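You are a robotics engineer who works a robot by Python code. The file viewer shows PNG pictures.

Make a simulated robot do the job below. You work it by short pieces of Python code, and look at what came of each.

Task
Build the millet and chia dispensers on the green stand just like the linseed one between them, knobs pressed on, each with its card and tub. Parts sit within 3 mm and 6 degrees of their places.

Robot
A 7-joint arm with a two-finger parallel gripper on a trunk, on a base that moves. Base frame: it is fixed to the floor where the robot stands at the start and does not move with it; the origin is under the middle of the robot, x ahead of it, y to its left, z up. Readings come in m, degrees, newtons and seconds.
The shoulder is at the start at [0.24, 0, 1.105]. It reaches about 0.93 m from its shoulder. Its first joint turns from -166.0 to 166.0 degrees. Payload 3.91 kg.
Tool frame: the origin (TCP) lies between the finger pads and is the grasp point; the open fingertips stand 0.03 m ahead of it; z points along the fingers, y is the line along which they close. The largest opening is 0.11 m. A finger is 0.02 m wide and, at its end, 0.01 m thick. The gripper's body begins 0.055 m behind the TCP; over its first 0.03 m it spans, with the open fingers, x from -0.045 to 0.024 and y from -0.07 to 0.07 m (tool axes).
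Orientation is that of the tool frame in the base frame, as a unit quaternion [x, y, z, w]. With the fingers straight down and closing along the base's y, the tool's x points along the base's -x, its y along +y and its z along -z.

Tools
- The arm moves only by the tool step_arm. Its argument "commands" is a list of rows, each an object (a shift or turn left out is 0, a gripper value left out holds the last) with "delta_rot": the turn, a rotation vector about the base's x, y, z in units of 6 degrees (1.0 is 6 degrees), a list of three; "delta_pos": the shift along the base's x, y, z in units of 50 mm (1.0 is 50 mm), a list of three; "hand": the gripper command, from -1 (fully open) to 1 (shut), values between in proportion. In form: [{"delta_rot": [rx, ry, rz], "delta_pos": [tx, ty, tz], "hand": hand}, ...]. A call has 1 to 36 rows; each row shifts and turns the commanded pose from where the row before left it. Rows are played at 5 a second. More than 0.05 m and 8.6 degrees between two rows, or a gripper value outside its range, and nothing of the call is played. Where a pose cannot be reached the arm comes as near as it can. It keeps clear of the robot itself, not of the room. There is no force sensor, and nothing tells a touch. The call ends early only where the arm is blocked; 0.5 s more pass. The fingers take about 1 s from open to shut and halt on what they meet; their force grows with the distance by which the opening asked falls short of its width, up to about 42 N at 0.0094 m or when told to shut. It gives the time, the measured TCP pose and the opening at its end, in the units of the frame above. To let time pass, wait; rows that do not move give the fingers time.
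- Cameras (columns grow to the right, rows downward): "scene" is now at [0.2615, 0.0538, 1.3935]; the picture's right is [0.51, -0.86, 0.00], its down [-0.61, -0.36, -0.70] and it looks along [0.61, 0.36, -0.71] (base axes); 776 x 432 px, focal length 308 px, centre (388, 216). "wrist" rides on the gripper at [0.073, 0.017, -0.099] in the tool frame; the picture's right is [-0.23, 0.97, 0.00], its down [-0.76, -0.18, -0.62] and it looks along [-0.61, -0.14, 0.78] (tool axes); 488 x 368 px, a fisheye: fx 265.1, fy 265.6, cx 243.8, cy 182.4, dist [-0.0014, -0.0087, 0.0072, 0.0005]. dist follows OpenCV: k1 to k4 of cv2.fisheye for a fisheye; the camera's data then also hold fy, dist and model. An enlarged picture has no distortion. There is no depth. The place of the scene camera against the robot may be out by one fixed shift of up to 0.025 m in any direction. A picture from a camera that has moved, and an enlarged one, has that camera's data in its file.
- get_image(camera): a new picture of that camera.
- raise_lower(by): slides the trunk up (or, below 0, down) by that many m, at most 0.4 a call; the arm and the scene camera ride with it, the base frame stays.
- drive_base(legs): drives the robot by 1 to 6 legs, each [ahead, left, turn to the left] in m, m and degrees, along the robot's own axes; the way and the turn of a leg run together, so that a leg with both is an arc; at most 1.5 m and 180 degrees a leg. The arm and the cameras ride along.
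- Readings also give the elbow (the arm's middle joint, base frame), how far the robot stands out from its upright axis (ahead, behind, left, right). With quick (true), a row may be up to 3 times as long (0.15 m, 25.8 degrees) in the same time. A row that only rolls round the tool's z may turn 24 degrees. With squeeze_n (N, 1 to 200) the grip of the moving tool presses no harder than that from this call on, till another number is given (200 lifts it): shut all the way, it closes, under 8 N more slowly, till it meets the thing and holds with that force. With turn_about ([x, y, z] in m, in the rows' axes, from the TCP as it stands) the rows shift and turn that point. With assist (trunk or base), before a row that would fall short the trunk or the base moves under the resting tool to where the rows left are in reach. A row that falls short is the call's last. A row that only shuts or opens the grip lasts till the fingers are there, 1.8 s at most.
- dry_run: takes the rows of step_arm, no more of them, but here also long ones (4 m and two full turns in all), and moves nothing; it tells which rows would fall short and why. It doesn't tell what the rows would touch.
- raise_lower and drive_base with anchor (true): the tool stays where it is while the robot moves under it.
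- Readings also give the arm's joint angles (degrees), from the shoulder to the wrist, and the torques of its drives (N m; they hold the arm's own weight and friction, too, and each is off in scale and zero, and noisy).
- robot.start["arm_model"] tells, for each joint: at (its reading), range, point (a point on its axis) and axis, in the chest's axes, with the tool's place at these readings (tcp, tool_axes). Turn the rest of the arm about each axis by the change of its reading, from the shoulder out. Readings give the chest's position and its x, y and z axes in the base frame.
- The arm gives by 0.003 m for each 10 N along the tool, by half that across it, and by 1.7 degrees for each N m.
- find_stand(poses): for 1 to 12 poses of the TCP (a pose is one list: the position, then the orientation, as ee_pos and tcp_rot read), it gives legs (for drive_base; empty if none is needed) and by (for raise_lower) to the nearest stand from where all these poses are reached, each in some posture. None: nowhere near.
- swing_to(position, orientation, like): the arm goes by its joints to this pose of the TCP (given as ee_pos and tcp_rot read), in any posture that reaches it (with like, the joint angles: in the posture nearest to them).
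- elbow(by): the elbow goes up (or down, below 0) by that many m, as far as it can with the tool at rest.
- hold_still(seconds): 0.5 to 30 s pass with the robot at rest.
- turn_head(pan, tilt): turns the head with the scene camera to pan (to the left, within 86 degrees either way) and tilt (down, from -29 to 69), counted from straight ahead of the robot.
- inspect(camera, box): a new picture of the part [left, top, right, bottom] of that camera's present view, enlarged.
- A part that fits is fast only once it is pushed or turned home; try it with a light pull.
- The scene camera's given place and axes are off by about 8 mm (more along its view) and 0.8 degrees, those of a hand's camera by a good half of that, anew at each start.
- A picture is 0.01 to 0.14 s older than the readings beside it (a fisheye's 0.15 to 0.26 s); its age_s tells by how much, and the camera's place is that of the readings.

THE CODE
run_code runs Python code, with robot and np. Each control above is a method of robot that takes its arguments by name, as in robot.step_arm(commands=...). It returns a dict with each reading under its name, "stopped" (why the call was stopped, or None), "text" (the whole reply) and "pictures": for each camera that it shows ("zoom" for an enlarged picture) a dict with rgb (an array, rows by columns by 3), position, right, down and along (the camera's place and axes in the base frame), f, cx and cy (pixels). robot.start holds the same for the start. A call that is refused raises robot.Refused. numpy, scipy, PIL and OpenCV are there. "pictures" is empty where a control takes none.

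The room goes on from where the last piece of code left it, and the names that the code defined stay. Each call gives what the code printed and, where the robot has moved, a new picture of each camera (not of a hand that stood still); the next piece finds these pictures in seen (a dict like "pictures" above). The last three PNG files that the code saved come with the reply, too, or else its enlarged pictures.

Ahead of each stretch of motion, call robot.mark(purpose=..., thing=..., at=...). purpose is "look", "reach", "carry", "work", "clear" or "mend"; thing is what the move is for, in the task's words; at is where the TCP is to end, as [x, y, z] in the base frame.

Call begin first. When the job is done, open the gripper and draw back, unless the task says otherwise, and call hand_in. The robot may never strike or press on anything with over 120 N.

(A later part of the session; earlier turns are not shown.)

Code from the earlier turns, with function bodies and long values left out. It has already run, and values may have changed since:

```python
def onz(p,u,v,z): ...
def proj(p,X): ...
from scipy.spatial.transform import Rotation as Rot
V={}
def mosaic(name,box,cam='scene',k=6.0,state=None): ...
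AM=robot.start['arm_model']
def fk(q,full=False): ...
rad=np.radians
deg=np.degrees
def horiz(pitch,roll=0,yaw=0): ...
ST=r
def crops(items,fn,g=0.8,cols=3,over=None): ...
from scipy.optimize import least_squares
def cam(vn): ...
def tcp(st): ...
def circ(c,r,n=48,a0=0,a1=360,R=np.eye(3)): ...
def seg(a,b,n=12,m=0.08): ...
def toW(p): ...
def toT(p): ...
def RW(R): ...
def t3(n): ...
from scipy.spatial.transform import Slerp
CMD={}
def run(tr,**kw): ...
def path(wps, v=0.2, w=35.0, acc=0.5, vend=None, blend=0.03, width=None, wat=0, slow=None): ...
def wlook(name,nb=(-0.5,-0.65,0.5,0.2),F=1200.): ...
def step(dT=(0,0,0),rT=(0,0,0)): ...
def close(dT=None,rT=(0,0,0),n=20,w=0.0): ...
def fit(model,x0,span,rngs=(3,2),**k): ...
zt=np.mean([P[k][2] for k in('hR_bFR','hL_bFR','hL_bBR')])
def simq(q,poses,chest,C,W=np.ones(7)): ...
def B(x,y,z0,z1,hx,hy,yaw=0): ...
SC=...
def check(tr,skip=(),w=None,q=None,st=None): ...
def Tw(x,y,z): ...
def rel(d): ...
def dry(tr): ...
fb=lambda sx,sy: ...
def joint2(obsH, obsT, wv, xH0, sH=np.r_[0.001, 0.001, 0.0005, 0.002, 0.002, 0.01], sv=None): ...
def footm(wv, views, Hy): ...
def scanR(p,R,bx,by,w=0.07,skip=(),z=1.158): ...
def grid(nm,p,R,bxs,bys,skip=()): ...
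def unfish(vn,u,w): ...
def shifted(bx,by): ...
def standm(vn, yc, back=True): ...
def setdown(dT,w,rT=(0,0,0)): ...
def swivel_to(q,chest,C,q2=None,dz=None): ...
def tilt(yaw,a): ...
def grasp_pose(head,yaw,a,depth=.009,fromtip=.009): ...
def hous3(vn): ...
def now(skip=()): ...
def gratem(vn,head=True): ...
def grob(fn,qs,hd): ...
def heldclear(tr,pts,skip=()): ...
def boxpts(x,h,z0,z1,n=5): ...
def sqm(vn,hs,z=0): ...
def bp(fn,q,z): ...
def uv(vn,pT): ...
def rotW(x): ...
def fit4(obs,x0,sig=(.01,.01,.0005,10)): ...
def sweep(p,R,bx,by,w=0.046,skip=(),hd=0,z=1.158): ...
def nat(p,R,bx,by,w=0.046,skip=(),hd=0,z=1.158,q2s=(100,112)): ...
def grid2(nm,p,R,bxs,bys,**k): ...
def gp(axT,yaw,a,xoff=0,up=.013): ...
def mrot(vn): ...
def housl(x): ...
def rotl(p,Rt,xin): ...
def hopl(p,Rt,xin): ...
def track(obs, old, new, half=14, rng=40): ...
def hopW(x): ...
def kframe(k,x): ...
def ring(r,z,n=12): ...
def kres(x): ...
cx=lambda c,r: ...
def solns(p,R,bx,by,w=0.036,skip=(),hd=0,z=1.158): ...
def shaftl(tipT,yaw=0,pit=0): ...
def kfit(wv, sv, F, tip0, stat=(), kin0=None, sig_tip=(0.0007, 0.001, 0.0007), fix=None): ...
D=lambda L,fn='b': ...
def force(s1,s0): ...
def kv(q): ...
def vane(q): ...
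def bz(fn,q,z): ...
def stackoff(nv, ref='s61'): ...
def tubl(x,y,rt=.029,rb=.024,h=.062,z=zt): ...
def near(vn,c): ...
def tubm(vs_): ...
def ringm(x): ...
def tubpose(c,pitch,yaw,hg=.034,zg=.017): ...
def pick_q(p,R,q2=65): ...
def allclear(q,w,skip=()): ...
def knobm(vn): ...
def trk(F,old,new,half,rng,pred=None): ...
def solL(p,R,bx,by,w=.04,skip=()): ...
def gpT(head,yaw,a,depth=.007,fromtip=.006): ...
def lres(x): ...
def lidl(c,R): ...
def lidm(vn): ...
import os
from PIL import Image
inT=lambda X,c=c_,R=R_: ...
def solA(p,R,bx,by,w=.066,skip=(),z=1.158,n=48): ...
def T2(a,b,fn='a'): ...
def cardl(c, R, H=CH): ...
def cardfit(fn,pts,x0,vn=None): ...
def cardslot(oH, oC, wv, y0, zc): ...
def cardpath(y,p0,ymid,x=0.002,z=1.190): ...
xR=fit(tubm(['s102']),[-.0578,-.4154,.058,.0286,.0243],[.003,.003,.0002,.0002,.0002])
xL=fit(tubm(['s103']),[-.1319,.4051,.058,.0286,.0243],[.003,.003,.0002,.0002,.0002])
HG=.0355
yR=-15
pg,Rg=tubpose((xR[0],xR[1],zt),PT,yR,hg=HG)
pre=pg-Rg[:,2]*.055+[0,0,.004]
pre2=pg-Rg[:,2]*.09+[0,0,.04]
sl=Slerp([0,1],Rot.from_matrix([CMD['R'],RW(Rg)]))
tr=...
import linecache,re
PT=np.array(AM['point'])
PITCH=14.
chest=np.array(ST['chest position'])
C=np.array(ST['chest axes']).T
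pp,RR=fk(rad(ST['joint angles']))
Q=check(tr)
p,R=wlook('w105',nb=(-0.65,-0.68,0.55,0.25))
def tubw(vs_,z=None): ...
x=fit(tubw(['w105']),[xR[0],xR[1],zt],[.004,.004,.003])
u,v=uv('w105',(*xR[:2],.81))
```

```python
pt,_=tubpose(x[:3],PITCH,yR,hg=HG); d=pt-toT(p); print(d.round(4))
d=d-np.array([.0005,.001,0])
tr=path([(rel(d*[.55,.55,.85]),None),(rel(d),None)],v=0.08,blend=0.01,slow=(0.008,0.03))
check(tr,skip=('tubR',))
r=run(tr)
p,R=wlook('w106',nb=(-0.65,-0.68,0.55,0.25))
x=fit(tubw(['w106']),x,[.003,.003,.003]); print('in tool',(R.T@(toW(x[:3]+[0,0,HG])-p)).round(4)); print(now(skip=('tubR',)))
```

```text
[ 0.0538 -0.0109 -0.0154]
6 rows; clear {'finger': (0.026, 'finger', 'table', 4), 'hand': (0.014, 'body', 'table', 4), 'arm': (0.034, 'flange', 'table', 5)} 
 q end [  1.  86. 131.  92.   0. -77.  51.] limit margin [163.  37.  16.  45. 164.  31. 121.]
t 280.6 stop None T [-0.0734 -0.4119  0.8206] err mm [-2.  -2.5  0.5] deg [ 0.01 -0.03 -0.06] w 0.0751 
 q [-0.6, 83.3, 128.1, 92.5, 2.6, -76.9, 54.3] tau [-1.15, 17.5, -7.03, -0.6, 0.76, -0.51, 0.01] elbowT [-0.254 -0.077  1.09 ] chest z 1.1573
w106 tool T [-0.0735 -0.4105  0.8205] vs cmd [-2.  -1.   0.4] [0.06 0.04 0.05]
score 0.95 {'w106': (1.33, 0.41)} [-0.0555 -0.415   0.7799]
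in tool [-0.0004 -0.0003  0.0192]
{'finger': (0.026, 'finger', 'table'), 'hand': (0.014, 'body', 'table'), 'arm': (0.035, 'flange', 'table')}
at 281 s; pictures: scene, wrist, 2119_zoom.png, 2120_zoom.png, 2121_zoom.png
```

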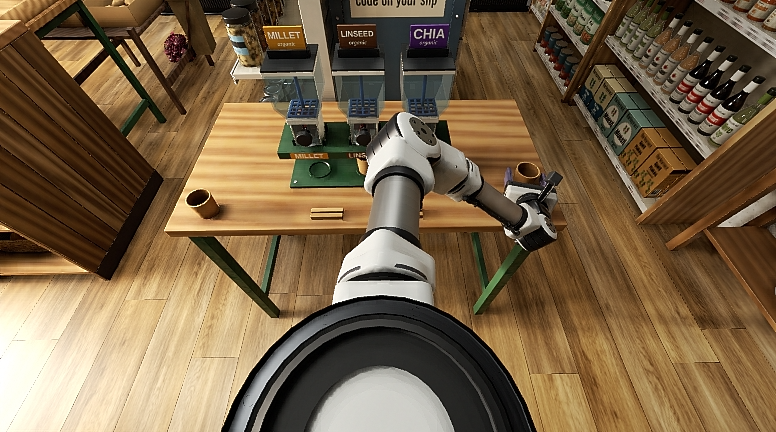

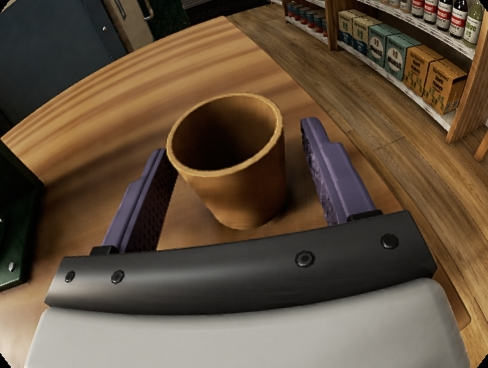

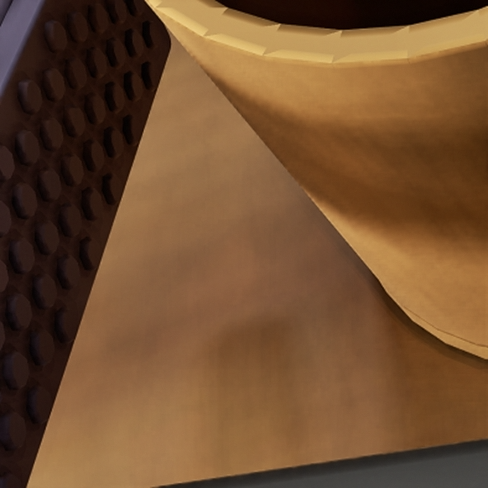

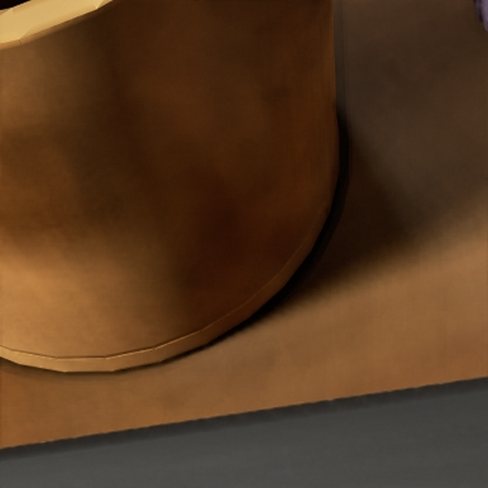

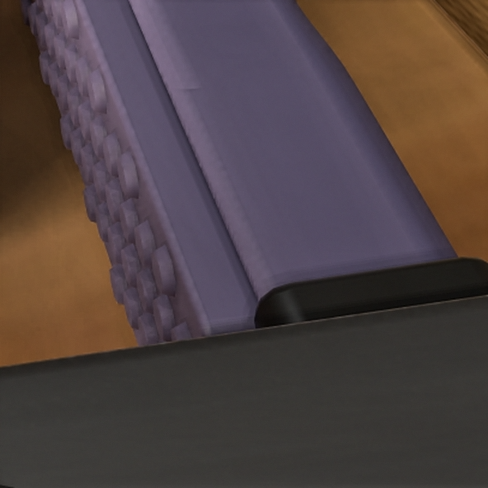

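```python
r=close(n=12)
p,R=wlook('w107',nb=(-0.65,-0.68,0.55,0.25))
def tub6(vn):
    # x: bottom centre (T) and tilt about X, Y (rad)
    def m(x):
        Rt=Rot.from_rotvec([x[3],x[4],0]).as_matrix(); a=near(vn,x)
        return [(vn,toW(x[:3]+l@Rt.T)) for l in(circ([0,0,.058],.0288,n=60),circ([0,0,.058],.0261,n=60),circ([0,0,0],.0243,n=20,a0=a-50,a1=a+50))]
    return m
xt=fit(tub6('w107'),[*x[:3],0,0],[.003,.003,.002,.04,.04]); print(xt[:3].round(4),deg(xt[3:]).round(2))
u,v=uv('w107',(*xt[:2],.815))
crops([('w107',u,v,400,1.2)],'a.png',0.7,1,over=[l for _,l in tub6('w107')(xt)])
```

```text
t 282.6 stop None T [-0.0732 -0.4119  0.8207] err mm [-1.8 -2.5  0.6] deg [ 0.03 -0.04  0.1 ] w 0.0552 
 q [-0.6, 83.3, 128.1, 92.4, 2.6, -76.8, 54.3] tau [-1.38, 17.38, -7.06, -0.6, 0.88, -0.61, 0.0] elbowT [-0.254 -0.077  1.09 ] chest z 1.1573
w107 tool T [-0.0733 -0.4105  0.8206] vs cmd [-1.8 -1.1  0.5] [0.06 0.04 0.05]
score 0.97 {'w107': (1.31, 0.44)} [-0.0558 -0.415   0.7797  0.0018 -0.0007]
[-0.0558 -0.415   0.7797] [ 0.1  -0.04]
at 283 s; pictures: scene, wrist, a.png
```

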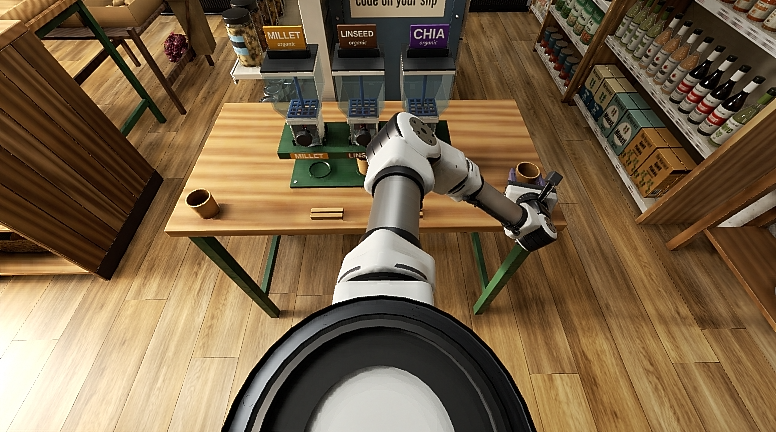

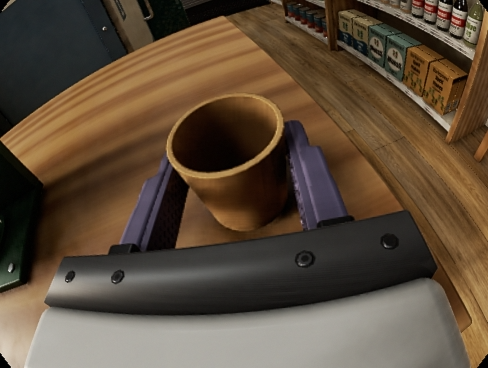

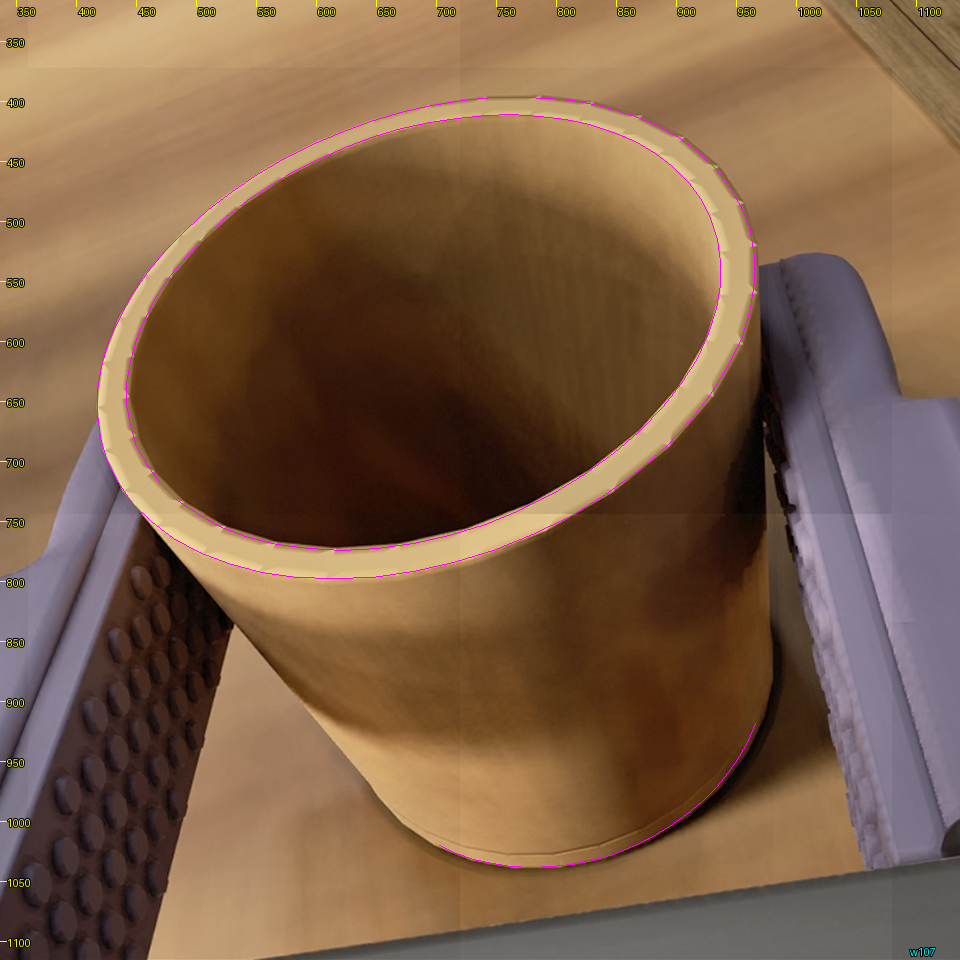

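```python
bin_=R.T@(toW(xt[:3])-p); print(bin_.round(4))
def tp(c,yaw):
    Rr=RW(horiz(PITCH,180,yaw)); return Tw(*c)-Rr@bin_,Rr
def tubpts():
    Rr=horiz(PITCH,180,0); P=np.vstack([circ([0,0,0],.0243,n=12),circ([0,0,.058],.0288,n=12)]); return bin_+P@Rr
SC.pop('tubR',None)
SC['ringC']=B(0,-.135,.788,.7925,.033,.033); SC['ringM']=B(0,.135,.788,.7925,.033,.033)
SC['spC']=B(0,-.135,.8685,.881,.016,.016); SC['spM']=B(0,.135,.8685,.881,.016,.016)
tr=path([(rel((0,0,.022)),None),tp((-.07,-.30,.806),-9),tp((-.06,-.17,.802),-2),tp((-.028,-.138,.8005),0)],v=0.16,acc=.35,blend=0.016,slow=(0.01,0.05))
Q=check(tr,w=.055); dry(tr); heldclear(tr,tubpts())
chest=np.array(ST['chest position']); C=np.array(ST['chest axes']).T
print([allclear(q,.055)[0] for q in Q]); print(deg(Q[::3]).round(0))
fin=[(*tp((0,-.135,z),0),.055) for z in(.8005,.788)]
for q in simq(Q[-1],[f[:2] for f in fin],chest,C): print(allclear(q,.066))
```

```text
[-0.0353 -0.0002  0.0274]
13 rows; clear {'finger': (0.026, 'finger', 'spC', 11), 'hand': (0.02, 'body', 'holdM', 11), 'arm': (0.041, 'flange', 'holdM', 12)} 
 q end [-30.  94. 138. 112.   8. -80.  46.] limit margin [134.  30.   9.  32. 156.  30. 117.]
['every row is in reach']
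held 8table 21table 24table 25table 26table 26table 24plate 15plate 14plate 9ringC 8ringC 8ringC 8ringC
[(22, 'body', 'table'), (34, 'body', 'table'), (37, 'body', 'table'), (38, 'body', 'table'), (40, 'body', 'table'), (40, 'body', 'table'), (32, 'finger', 'deck'), (31, 'finger', 'deck'), (32, 'finger', 'deck'), (28, 'body', 'holdM'), (21, 'body', 'holdM'), (20, 'body', 'holdM'), (20, 'body', 'holdM')]
[[ -1.  84. 128.  93.   2. -77.  55.]
 [ -9.  88. 129. 104.   3. -82.  53.]
 [-19.  90. 133. 112.   6. -85.  50.]
 [-28.  93. 137. 115.   8. -84.  47.]
 [-30.  94. 138. 112.   8. -80.  46.]]
[(17, 'body', 'deck'), (19, 'cam', 'knobC'), (27, 'body', 'plate')]
[(15, 'body', 'holdM'), (16, 'body', 'plate'), (19, 'cam', 'knobC')]
at 283 s; pictures: scene, wrist
```

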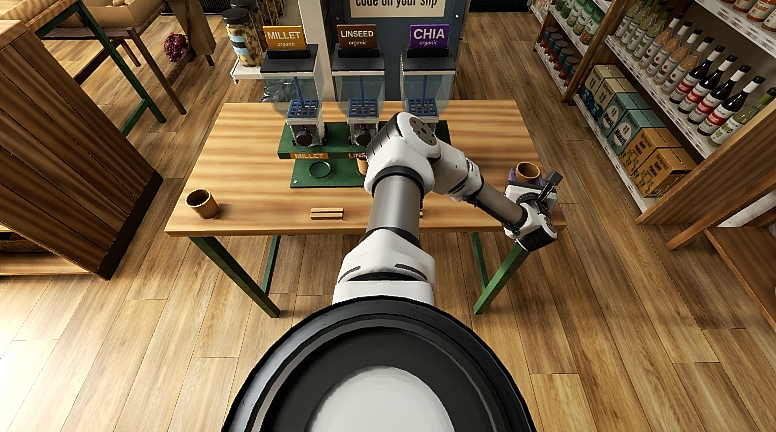

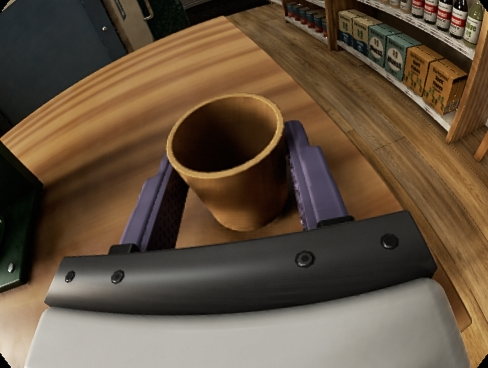

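```python
robot.mark(purpose='carry',thing='tub for chia',at=list(tp((0,-.135,.788),0)[0]))
r=run(tr)
p,R=wlook('w108',nb=(-0.75,-0.68,0.75,0.3)); mosaic('s108',(380,110,480,230),state=ST)
bc=toT(p+R@bin_); print(bc.round(4)); print(now())
ringl=lambda x: [toW(circ([x[0],x[1],x[2]],r_,n=60)) for r_ in(.028,.0332)]
ov=ringl([0,-.135,.7925])+[l for _,l in tub6('w108')(np.r_[bc,0,0])]
u,v=uv('w108',(-.01,-.135,.825))
crops([('w108',u,v,520,.85),('s108',300,360,340,1.3)],'a.png',0.5,2,over=ov)
```

```text
t 285.7 stop None T [-0.0468 -0.1392  0.84  ] err mm [-0.7 -1.  -1.4] deg [-0.04 -0.25  0.08] w 0.0552 
 q [-36.6, 86.3, 131.0, 111.9, 13.3, -78.3, 55.7] tau [-0.7, 14.72, -6.72, 0.82, 0.97, -0.55, -0.07] elbowT [-0.302  0.14   1.108] chest z 1.1571
w108 tool T [-0.0467 -0.1383  0.8414] vs cmd [-0.6 -0.1  0. ] [-0.12 -0.25  0.17]
[-0.0285 -0.1382  0.8006]
{'finger': (0.026, 'finger', 'deck'), 'hand': (0.02, 'body', 'holdM'), 'arm': (0.04, 'flange', 'holdM')}
at 286 s; pictures: scene, wrist, a.png
```

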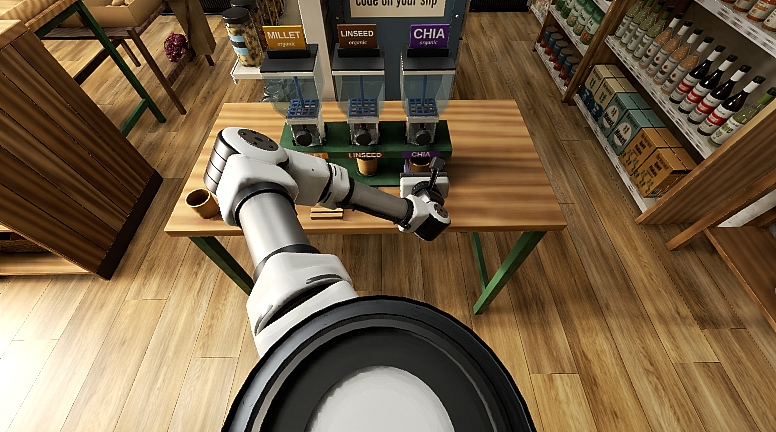

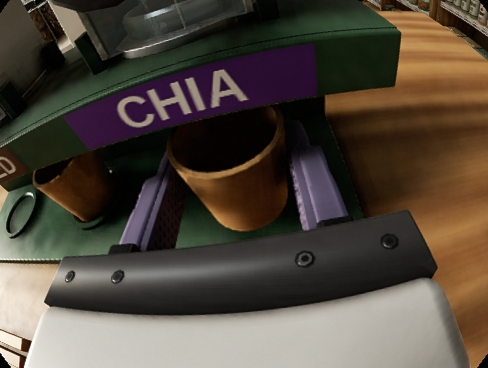

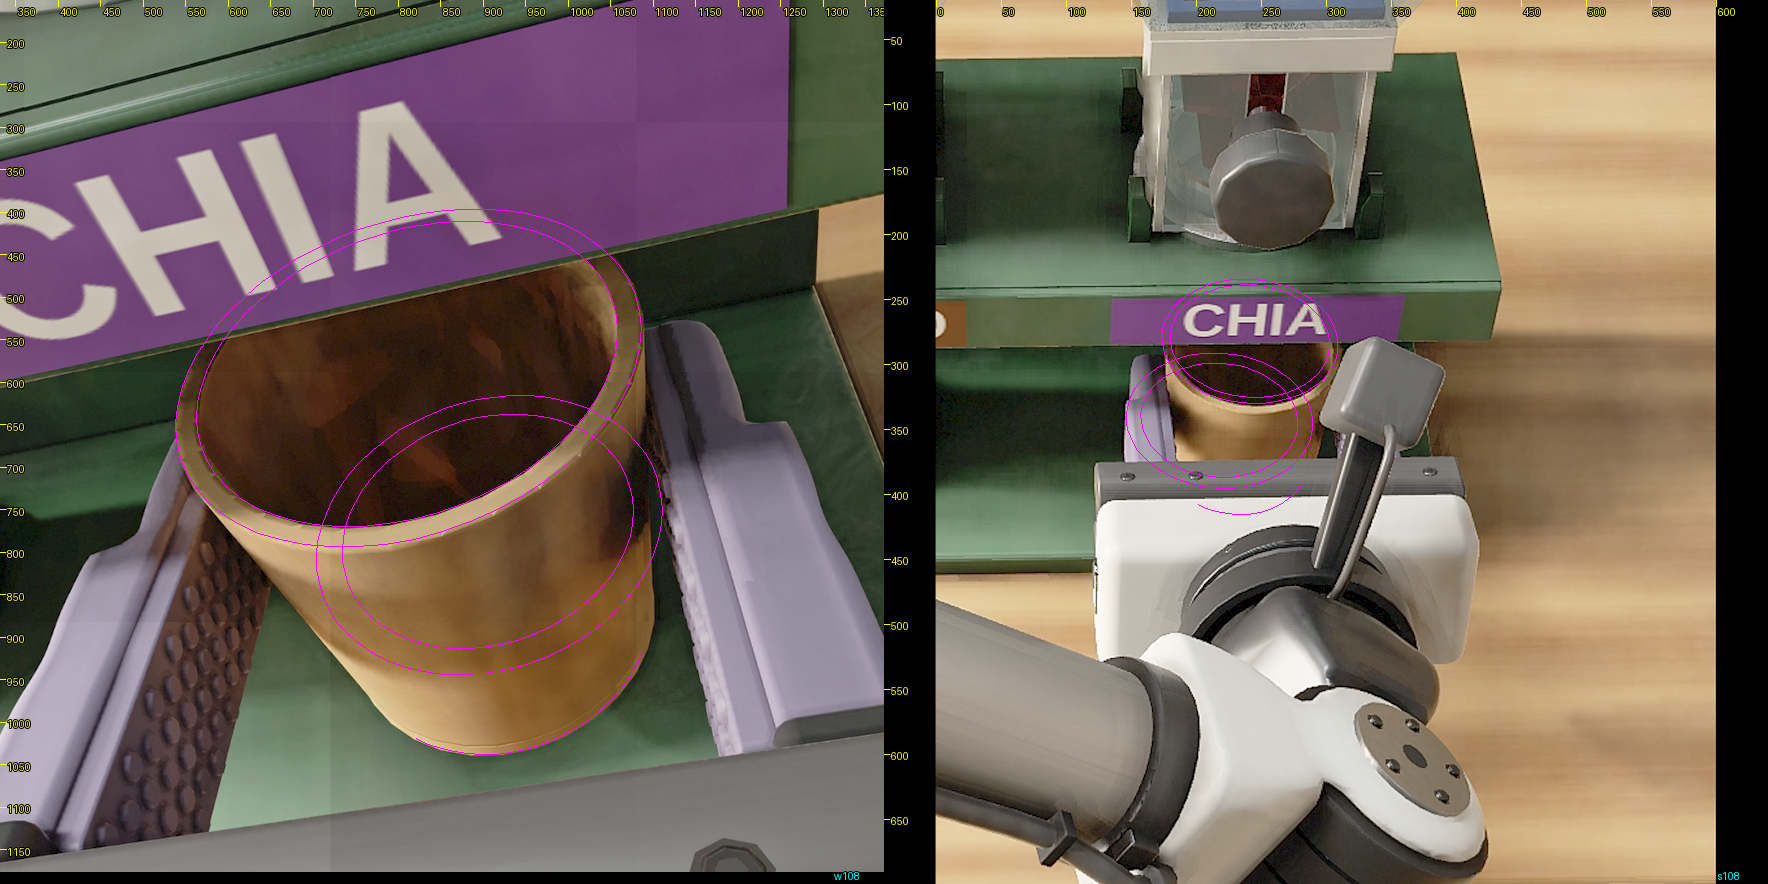

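```python
tr=path([(rel((0.0288,0.0032,-0.0005)),None)],v=0.05,slow=(0.008,0.025))
r=run(tr)
p,R=wlook('w109',nb=(-0.75,-0.68,0.75,0.3)); mosaic('s109',(380,110,480,230),state=ST)
bc=toT(p+R@bin_); print(bc.round(4)); print(now())
ov=ringl([0,-.135,.7925])+[l for _,l in tub6('w109')(np.r_[bc,0,0])]
u,v=uv('w109',(-.01,-.135,.80))
crops([('w109',u,v,300,1.47),('s109',300,300,240,1.84)],'a.png',0.45,2,over=ov)
```

```text
t 286.9 stop None T [-0.0189 -0.1369  0.8403] err mm [-1.6 -1.9 -0.6] deg [-0.09 -0.08  0.16] w 0.0552 
 q [-35.6, 86.3, 129.8, 107.2, 12.3, -74.2, 55.6] tau [-1.14, 16.11, -7.1, 0.71, 0.84, -0.49, -0.03] elbowT [-0.298  0.135  1.109] chest z 1.157
w109 tool T [-0.0185 -0.1358  0.8415] vs cmd [-1.3 -0.8  0.6] [-0.1  -0.23  0.14]
[-0.0003 -0.1356  0.8007]
{'finger': (0.02, 'finger', 'deck'), 'hand': (0.018, 'body', 'deck'), 'arm': (0.039, 'flange', 'holdM')}
at 287 s; pictures: scene, wrist, a.png
```

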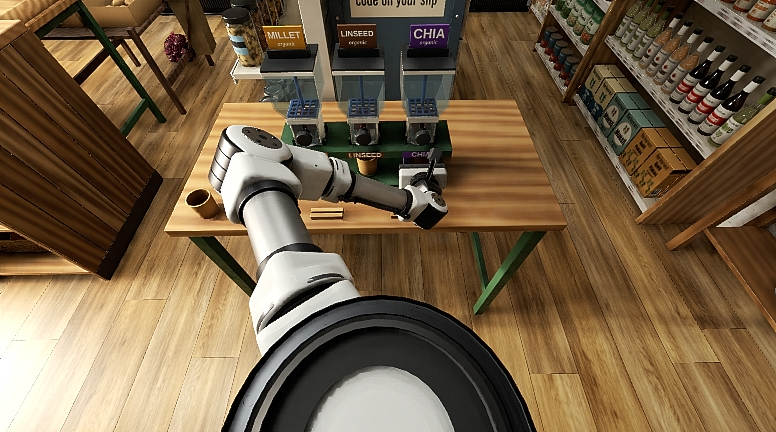

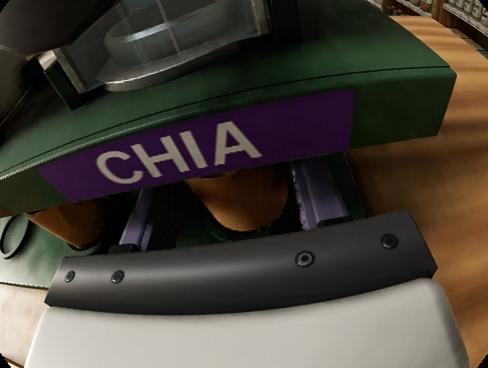

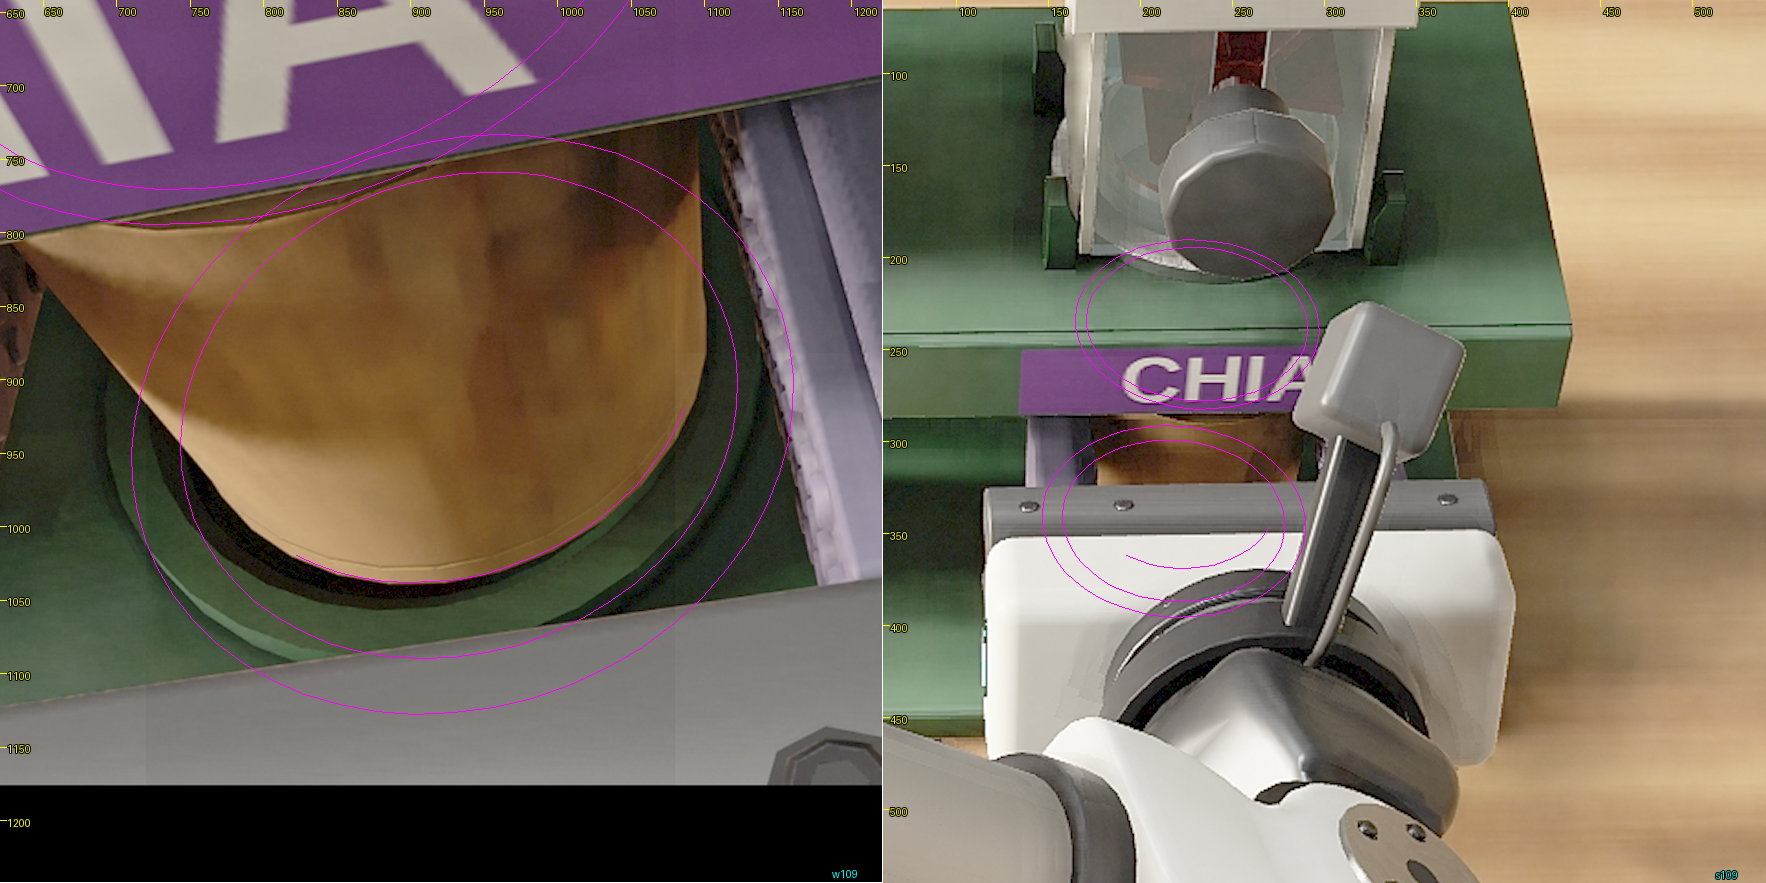

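```python
it=[]
for vn in('s83','s104'):
    for P in[(-.055,-.135+.044,.891),(-.055,-.135-.044,.891)]:
        u,v=uv(vn,P); it.append((vn,u,v,45,5.))
crops(it,'b.png',0.6,4)
H,W=V['w109']['rgb'].shape[:2]; print(H,W)
crops([('w109',W/2,W/2,W/2,1.)],'a.png',0.5,1)
```

```text
1176 1800
at 287 s; pictures: b.png, a.png
```

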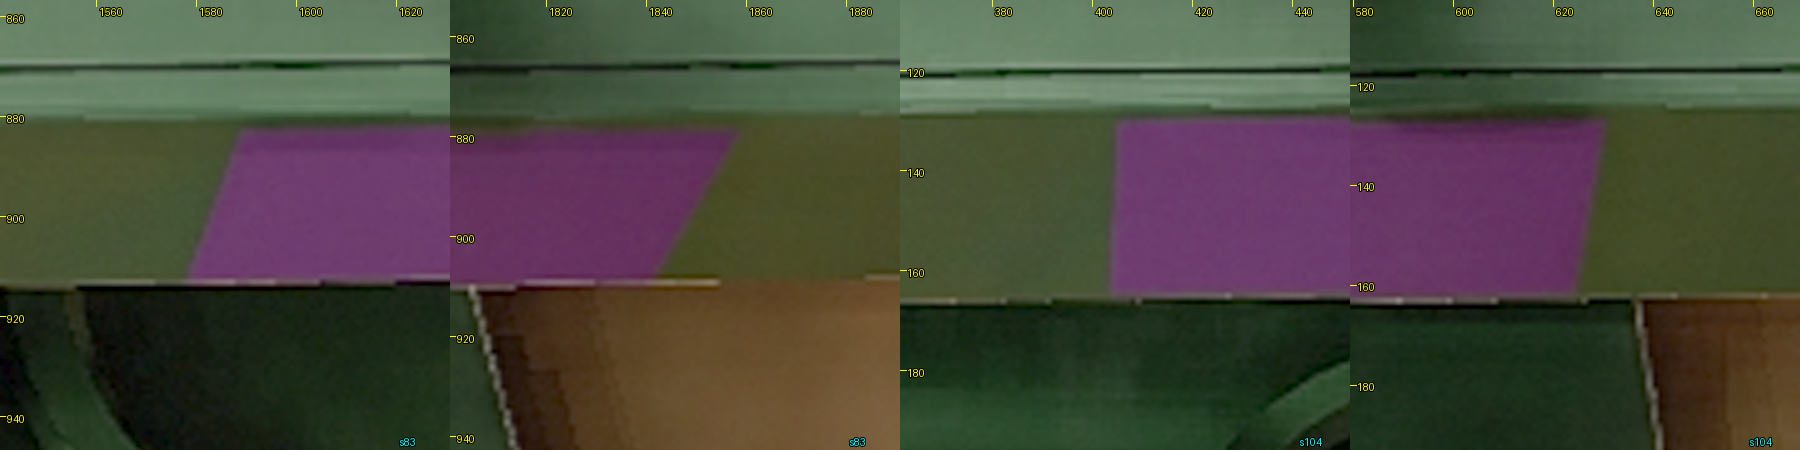

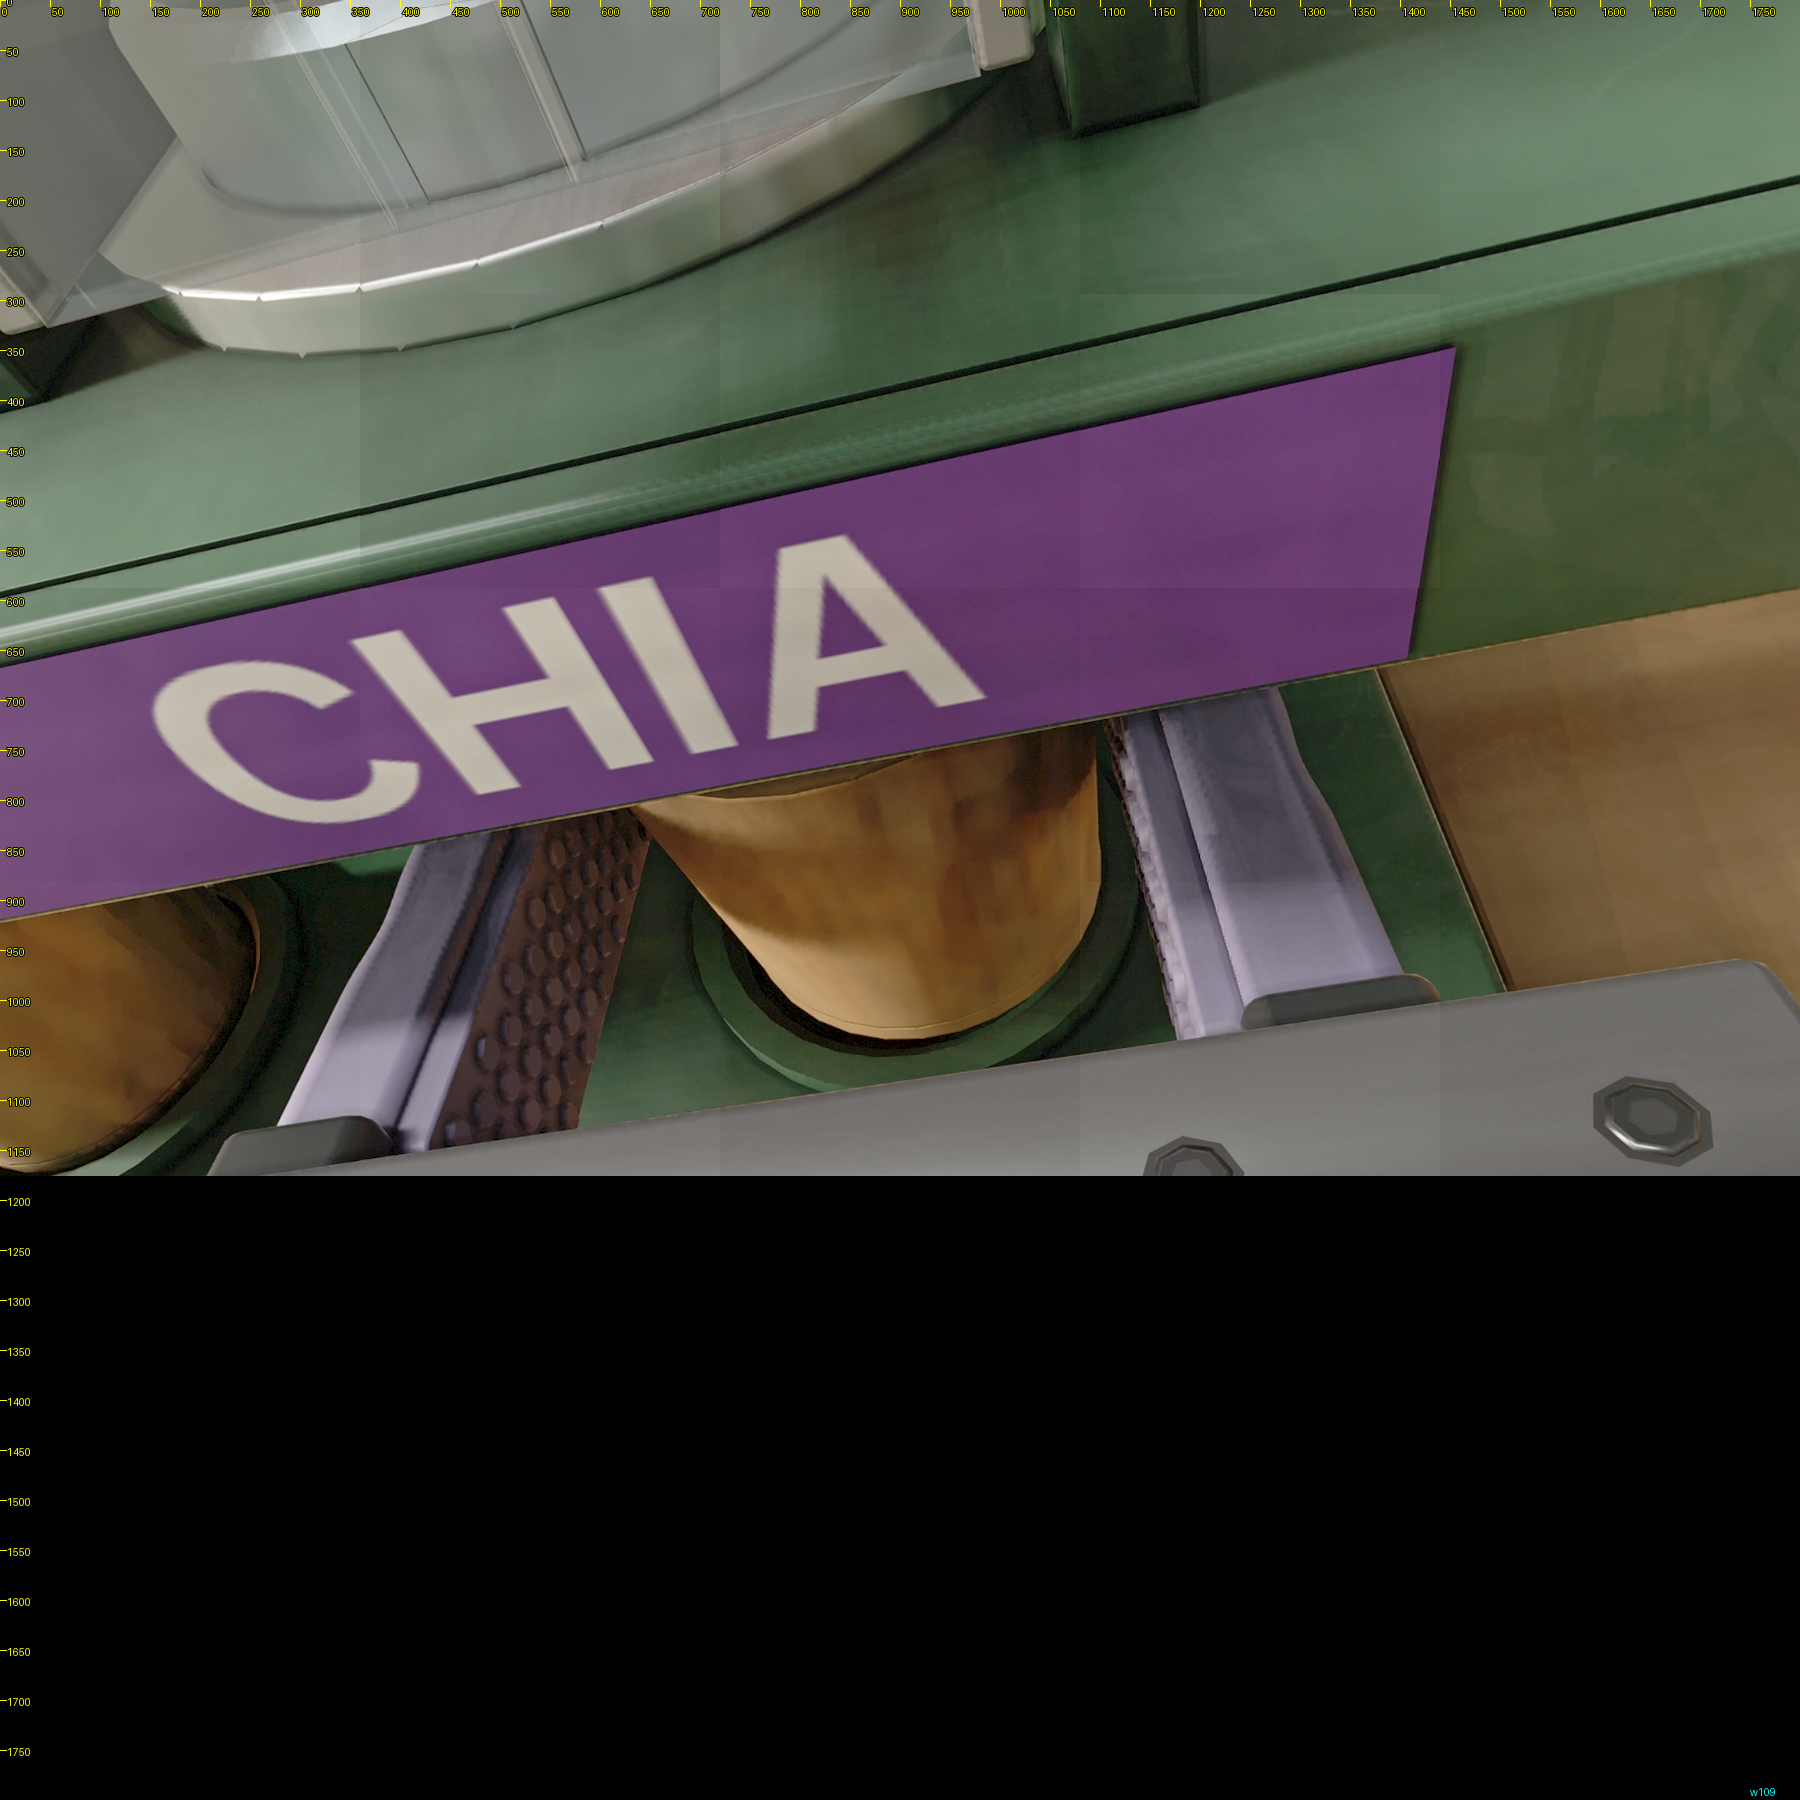

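```python
LB=[T2((241,130),(1117,121),'b'),T2((738,129),(1607,119),'b'),T2((187,282),(1111,296),'b'),T2((651,280),(1576,294),'b')]
LB=np.array(LB); lx=LB[:,0].mean(); lzt=LB[:2,2].mean(); lzb=LB[2:,2].mean(); lh=(LB[[0,2],1].mean()-LB[[1,3],1].mean())/2; print(lx,lzt,lzb,lh,LB[:,1].mean())
def ringfit(vn,yc,rin,rout,lab_pts,lab_lines,prior=.004):
    # returns the stand's apparent shift (T) in this view
    c=cam(vn)
    def res(x):
        o=[]; s=x[:3]; Rr=Rot.from_rotvec(x[3:6]).as_matrix(); piv=np.array([0,yc,.7925])
        inv=lambda X: (X-s-piv)@Rr+piv
        fw=lambda X: toW((np.array(X)-piv)@Rr.T+piv+s)
        for P,r_ in((rin,.028),(rout,x[6])):
            Cc=proj(c,fw(circ([0,yc,.7925],r_,n=720)))
            for q in P:
                dd=np.linalg.norm(Cc-q,axis=1); i=dd.argmin(); t=Cc[(i+1)%719]-Cc[i-1]; t/=np.linalg.norm(t); e=q-Cc[i]; o.append(e[0]*t[1]-e[1]*t[0])
        for q,(sy,z) in lab_pts: o+=list((proj(c,fw([lx,yc+sy*lh,z]))[0]-q)/4)
        for q,z in lab_lines:
            a,b=proj(c,fw(np.array([[lx,yc-.03,z],[lx,yc+.03,z]]))); t=(b-a)/np.linalg.norm(b-a); e=np.array(q)-a; o.append((e[0]*t[1]-e[1]*t[0])/4)
        return np.r_[o,x[:3]/prior,x[3:6]/.003,(x[6]-.0332)/.0005]
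    s=least_squares(res,np.r_[np.zeros(6),.0332],x_scale=.001,diff_step=None); print('shift mm',(s.x[:3]*1e3).round(1),deg(s.x[3:6]).round(2),s.x[6].round(4),'\n',s.fun.round(1)); return s.x[:3]
u,v=uv('w109',(-.01,-.135,.80)); cv_=lambda P:[np.array([u-300+a/1.47,v-300+b/1.47]) for a,b in P]
rin=cv_([(150,430),(176,503),(240,570),(330,603),(400,608),(500,593),(600,549),(680,482),(724,400)]); rout=cv_([(108,400),(128,505),(200,597),(540,625),(640,565),(756,400)])
sh=ringfit('w109',-.135,rin,rout,[((1455,347),(-1,lzt)),((1407,658),(-1,lzb))],[((0,667),lzt),((0,918),lzb)])
print('tub bottom - seat (mm)',((bc-(np.array([0,-.135,.788])+sh))*1e3).round(1))
```

```text
[-0.0543 -0.09    0.9016] [[-0.1, 0.1], [0.1, -0.1]]
[-0.0541 -0.1802  0.9015] [[0.2, -0.2], [-0.2, 0.2]]
[-0.0541 -0.0903  0.8823] [[-0.1, 0.1], [0.1, -0.1]]
[-0.0539 -0.1804  0.8823] [[0.0, -0.0], [-0.0, 0.0]]
-0.05409587119793702 0.9015405620405854 0.8823405885625542 0.04507103811567732 -0.13520753610768743
shift mm [2.2 1.2 5.2] [-0.61 -0.34 -0.73] 0.0323 
 [ -4.   -2.6  -1.2   2.6   4.1   2.6  -1.9  -8.6 -11.2  -4.3  -1.8  -0.3   3.3   3.5  -0.5   2.8  -3.1   2.    2.1   2.   -0.6   0.6   0.3   1.3  -3.6  -2.   -4.3  -1.8]
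tub bottom - seat (mm) [-2.5 -1.8  7.5]
at 287 s; pictures: none, as the robot has not moved
```

```python
s1=ringfit('w109',-.135,[],[],[((1455,347),(-1,lzt)),((1407,658),(-1,lzb))],[((0,667),lzt),((0,918),lzb)])
for dz in(0,.002,.004):
    Pi=np.array([toT(onz(cam('w109'),*q,.7925+dz)) for q in rin]); Po=np.array([toT(onz(cam('w109'),*q,.7925+dz)) for q in rout])
    f=least_squares(lambda x:np.r_[np.hypot(*(Pi[:,:2]-x[:2]).T)-x[2],np.hypot(*(Po[:,:2]-x[:2]).T)-x[3]],[0,-.135,.028,.033]); print(dz,f.x.round(4),(f.fun*1e3).round(1))
for vn in('s104',):
    xx=fit(lambda x:[(vn,toW(circ([x[0],x[1],.7925],r_,n=60))) for r_ in x[2:4]],[0,-.135,.028,.033],[.002,.002,.001,.001])
```

```text
shift mm [4.1 2.  2.5] [-0.03  0.02  0.02] 0.0332 
 [ 0.1  0.  -0.1  0.1  0.1  0.1  1.   0.5  0.6 -0.2  0.1  0.1  0. ]
0 [ 0.0075 -0.1332  0.0305  0.0344] [-0.4 -0.1  0.2 -0.1 -0.3 -0.3  0.   0.6  0.4 -0.   0.2  0.5  0.1 -0.3 -0.6]
0.002 [ 0.006  -0.1336  0.0301  0.0339] [-0.3 -0.1  0.2 -0.1 -0.3 -0.3  0.   0.5  0.4 -0.   0.2  0.5  0.1 -0.3 -0.6]
0.004 [ 0.0046 -0.1339  0.0296  0.0334] [-0.3 -0.1  0.2 -0.1 -0.3 -0.3  0.   0.5  0.4 -0.   0.2  0.5  0.1 -0.3 -0.6]
score 0.81 {'s104': (0.1, 0.83)} [ 0.0003 -0.1353  0.0284  0.0329]
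at 287 s; pictures: none, as the robot has not moved
```

```python
tr=[step((0.003,0.0018,-0.001)),step((0.0042,0.0022,-0.003))]
r=run(tr)
p,R=wlook('w110',nb=(-0.75,-0.68,0.75,0.3))
bc=toT(p+R@bin_); print(bc.round(4)); print(now())
def labm(vn,yc):
    def m(x):
        L=[seg([lx,yc-lh,z],[lx,yc+.02,z],24) for z in(lzt,lzb)]+[seg([lx,yc-lh,lzt],[lx,yc-lh,lzb],24)]
        return [(vn,toW(l+x[:3])) for l in L]
    return m
sh=fit(labm('w110',-.135),s1,[.002,.002,.002])
print('tub bottom - seat (mm)',((bc-(np.array([0,-.135,.788])+sh))*1e3).round(1))
ringl=lambda x: [toW(circ([x[0],x[1],x[2]],r_,n=60)) for r_ in(.0284,.0329)]
ov=ringl(np.array([0,-.135,.7925])+sh)+[l for _,l in tub6('w110')(np.r_[bc,0,0])]+[l for _,l in labm('w110',-.135)(sh)]
crops([('w110',1050,760,450,1.3)],'a.png',0.42,2,over=ov)
```

```text
t 287.6 stop None T [-0.0135 -0.134   0.8379] err mm [-0.5 -1.2  0. ] deg [-0.1  -0.17  0.16] w 0.0552 
 q [-35.8, 86.3, 130.0, 106.4, 12.6, -73.3, 55.3] tau [-1.55, 15.48, -6.9, 0.35, 0.97, -0.59, -0.07] elbowT [-0.3    0.136  1.111] chest z 1.1569
w110 tool T [-0.0151 -0.1333  0.8387] vs cmd [-2.  -0.5  0.8] [-0.11 -0.12  0.09]
[ 0.0031 -0.1332  0.7979]
{'finger': (0.021, 'finger', 'deck'), 'hand': (0.016, 'cam', 'knobC'), 'arm': (0.037, 'flange', 'holdM')}
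score 0.67 {'w110': (0.66, 0.54)} [0.0048 0.0001 0.0026]
tub bottom - seat (mm) [-1.8  1.8  7.3]
at 288 s; pictures: scene, wrist, a.png
```

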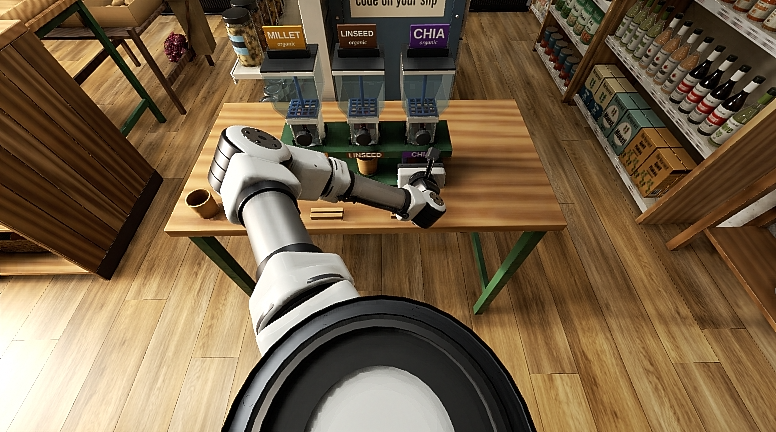

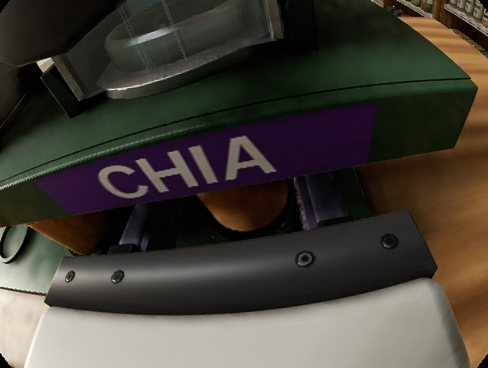

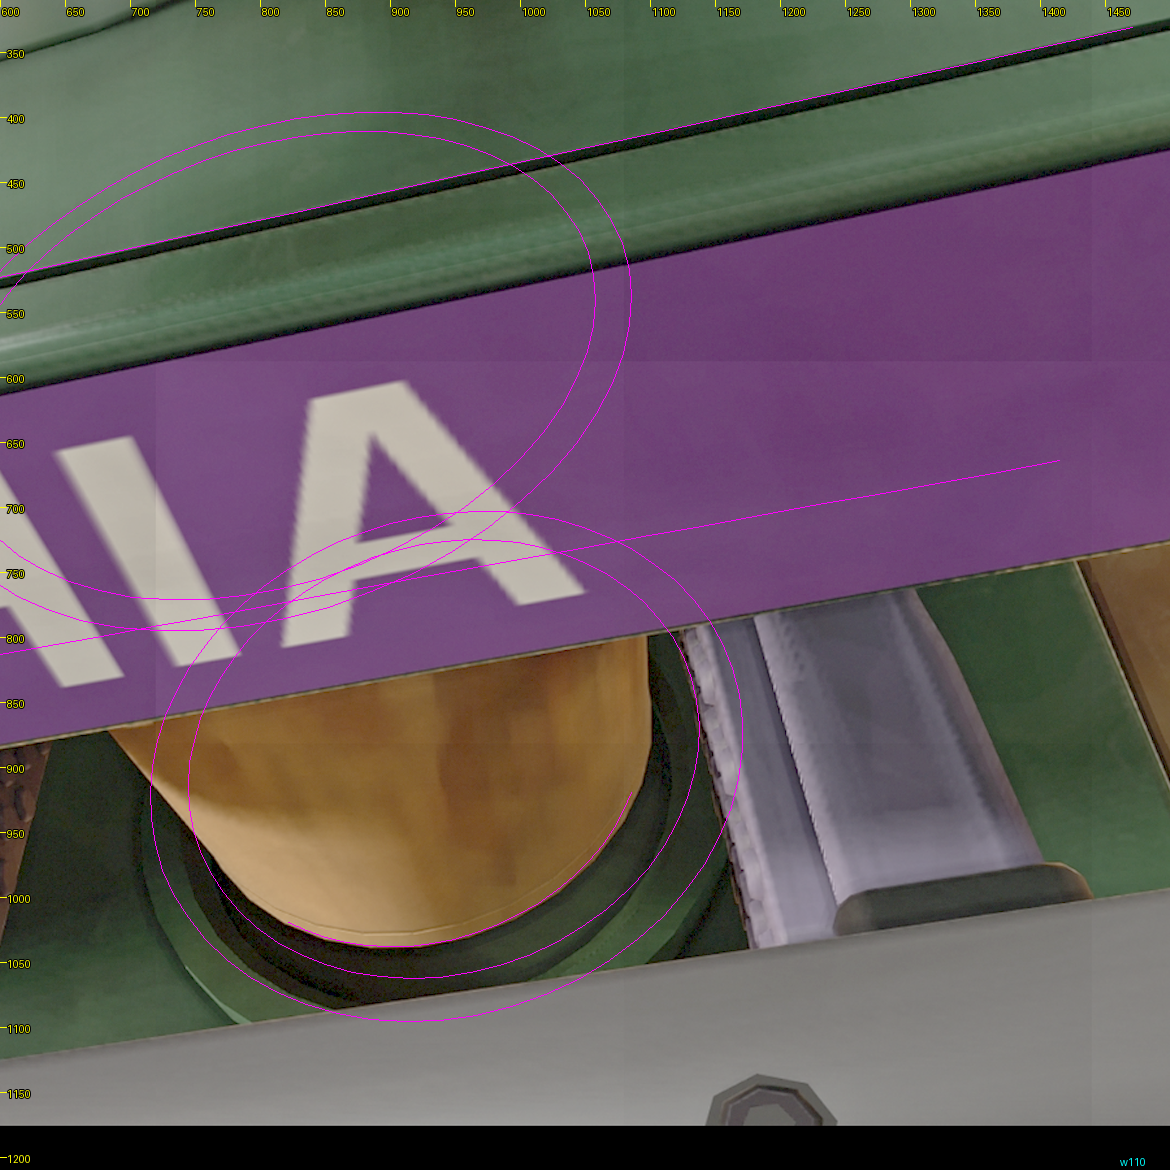

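```python
crops([('w110',W/2,W/2,W/2,1.)],'a.png',0.45,1)
im=Image.open('a.png').crop((0,200,1800,1176)); im.save('b.png'); os.remove('a.png')
```

```text
at 288 s; pictures: b.png
```

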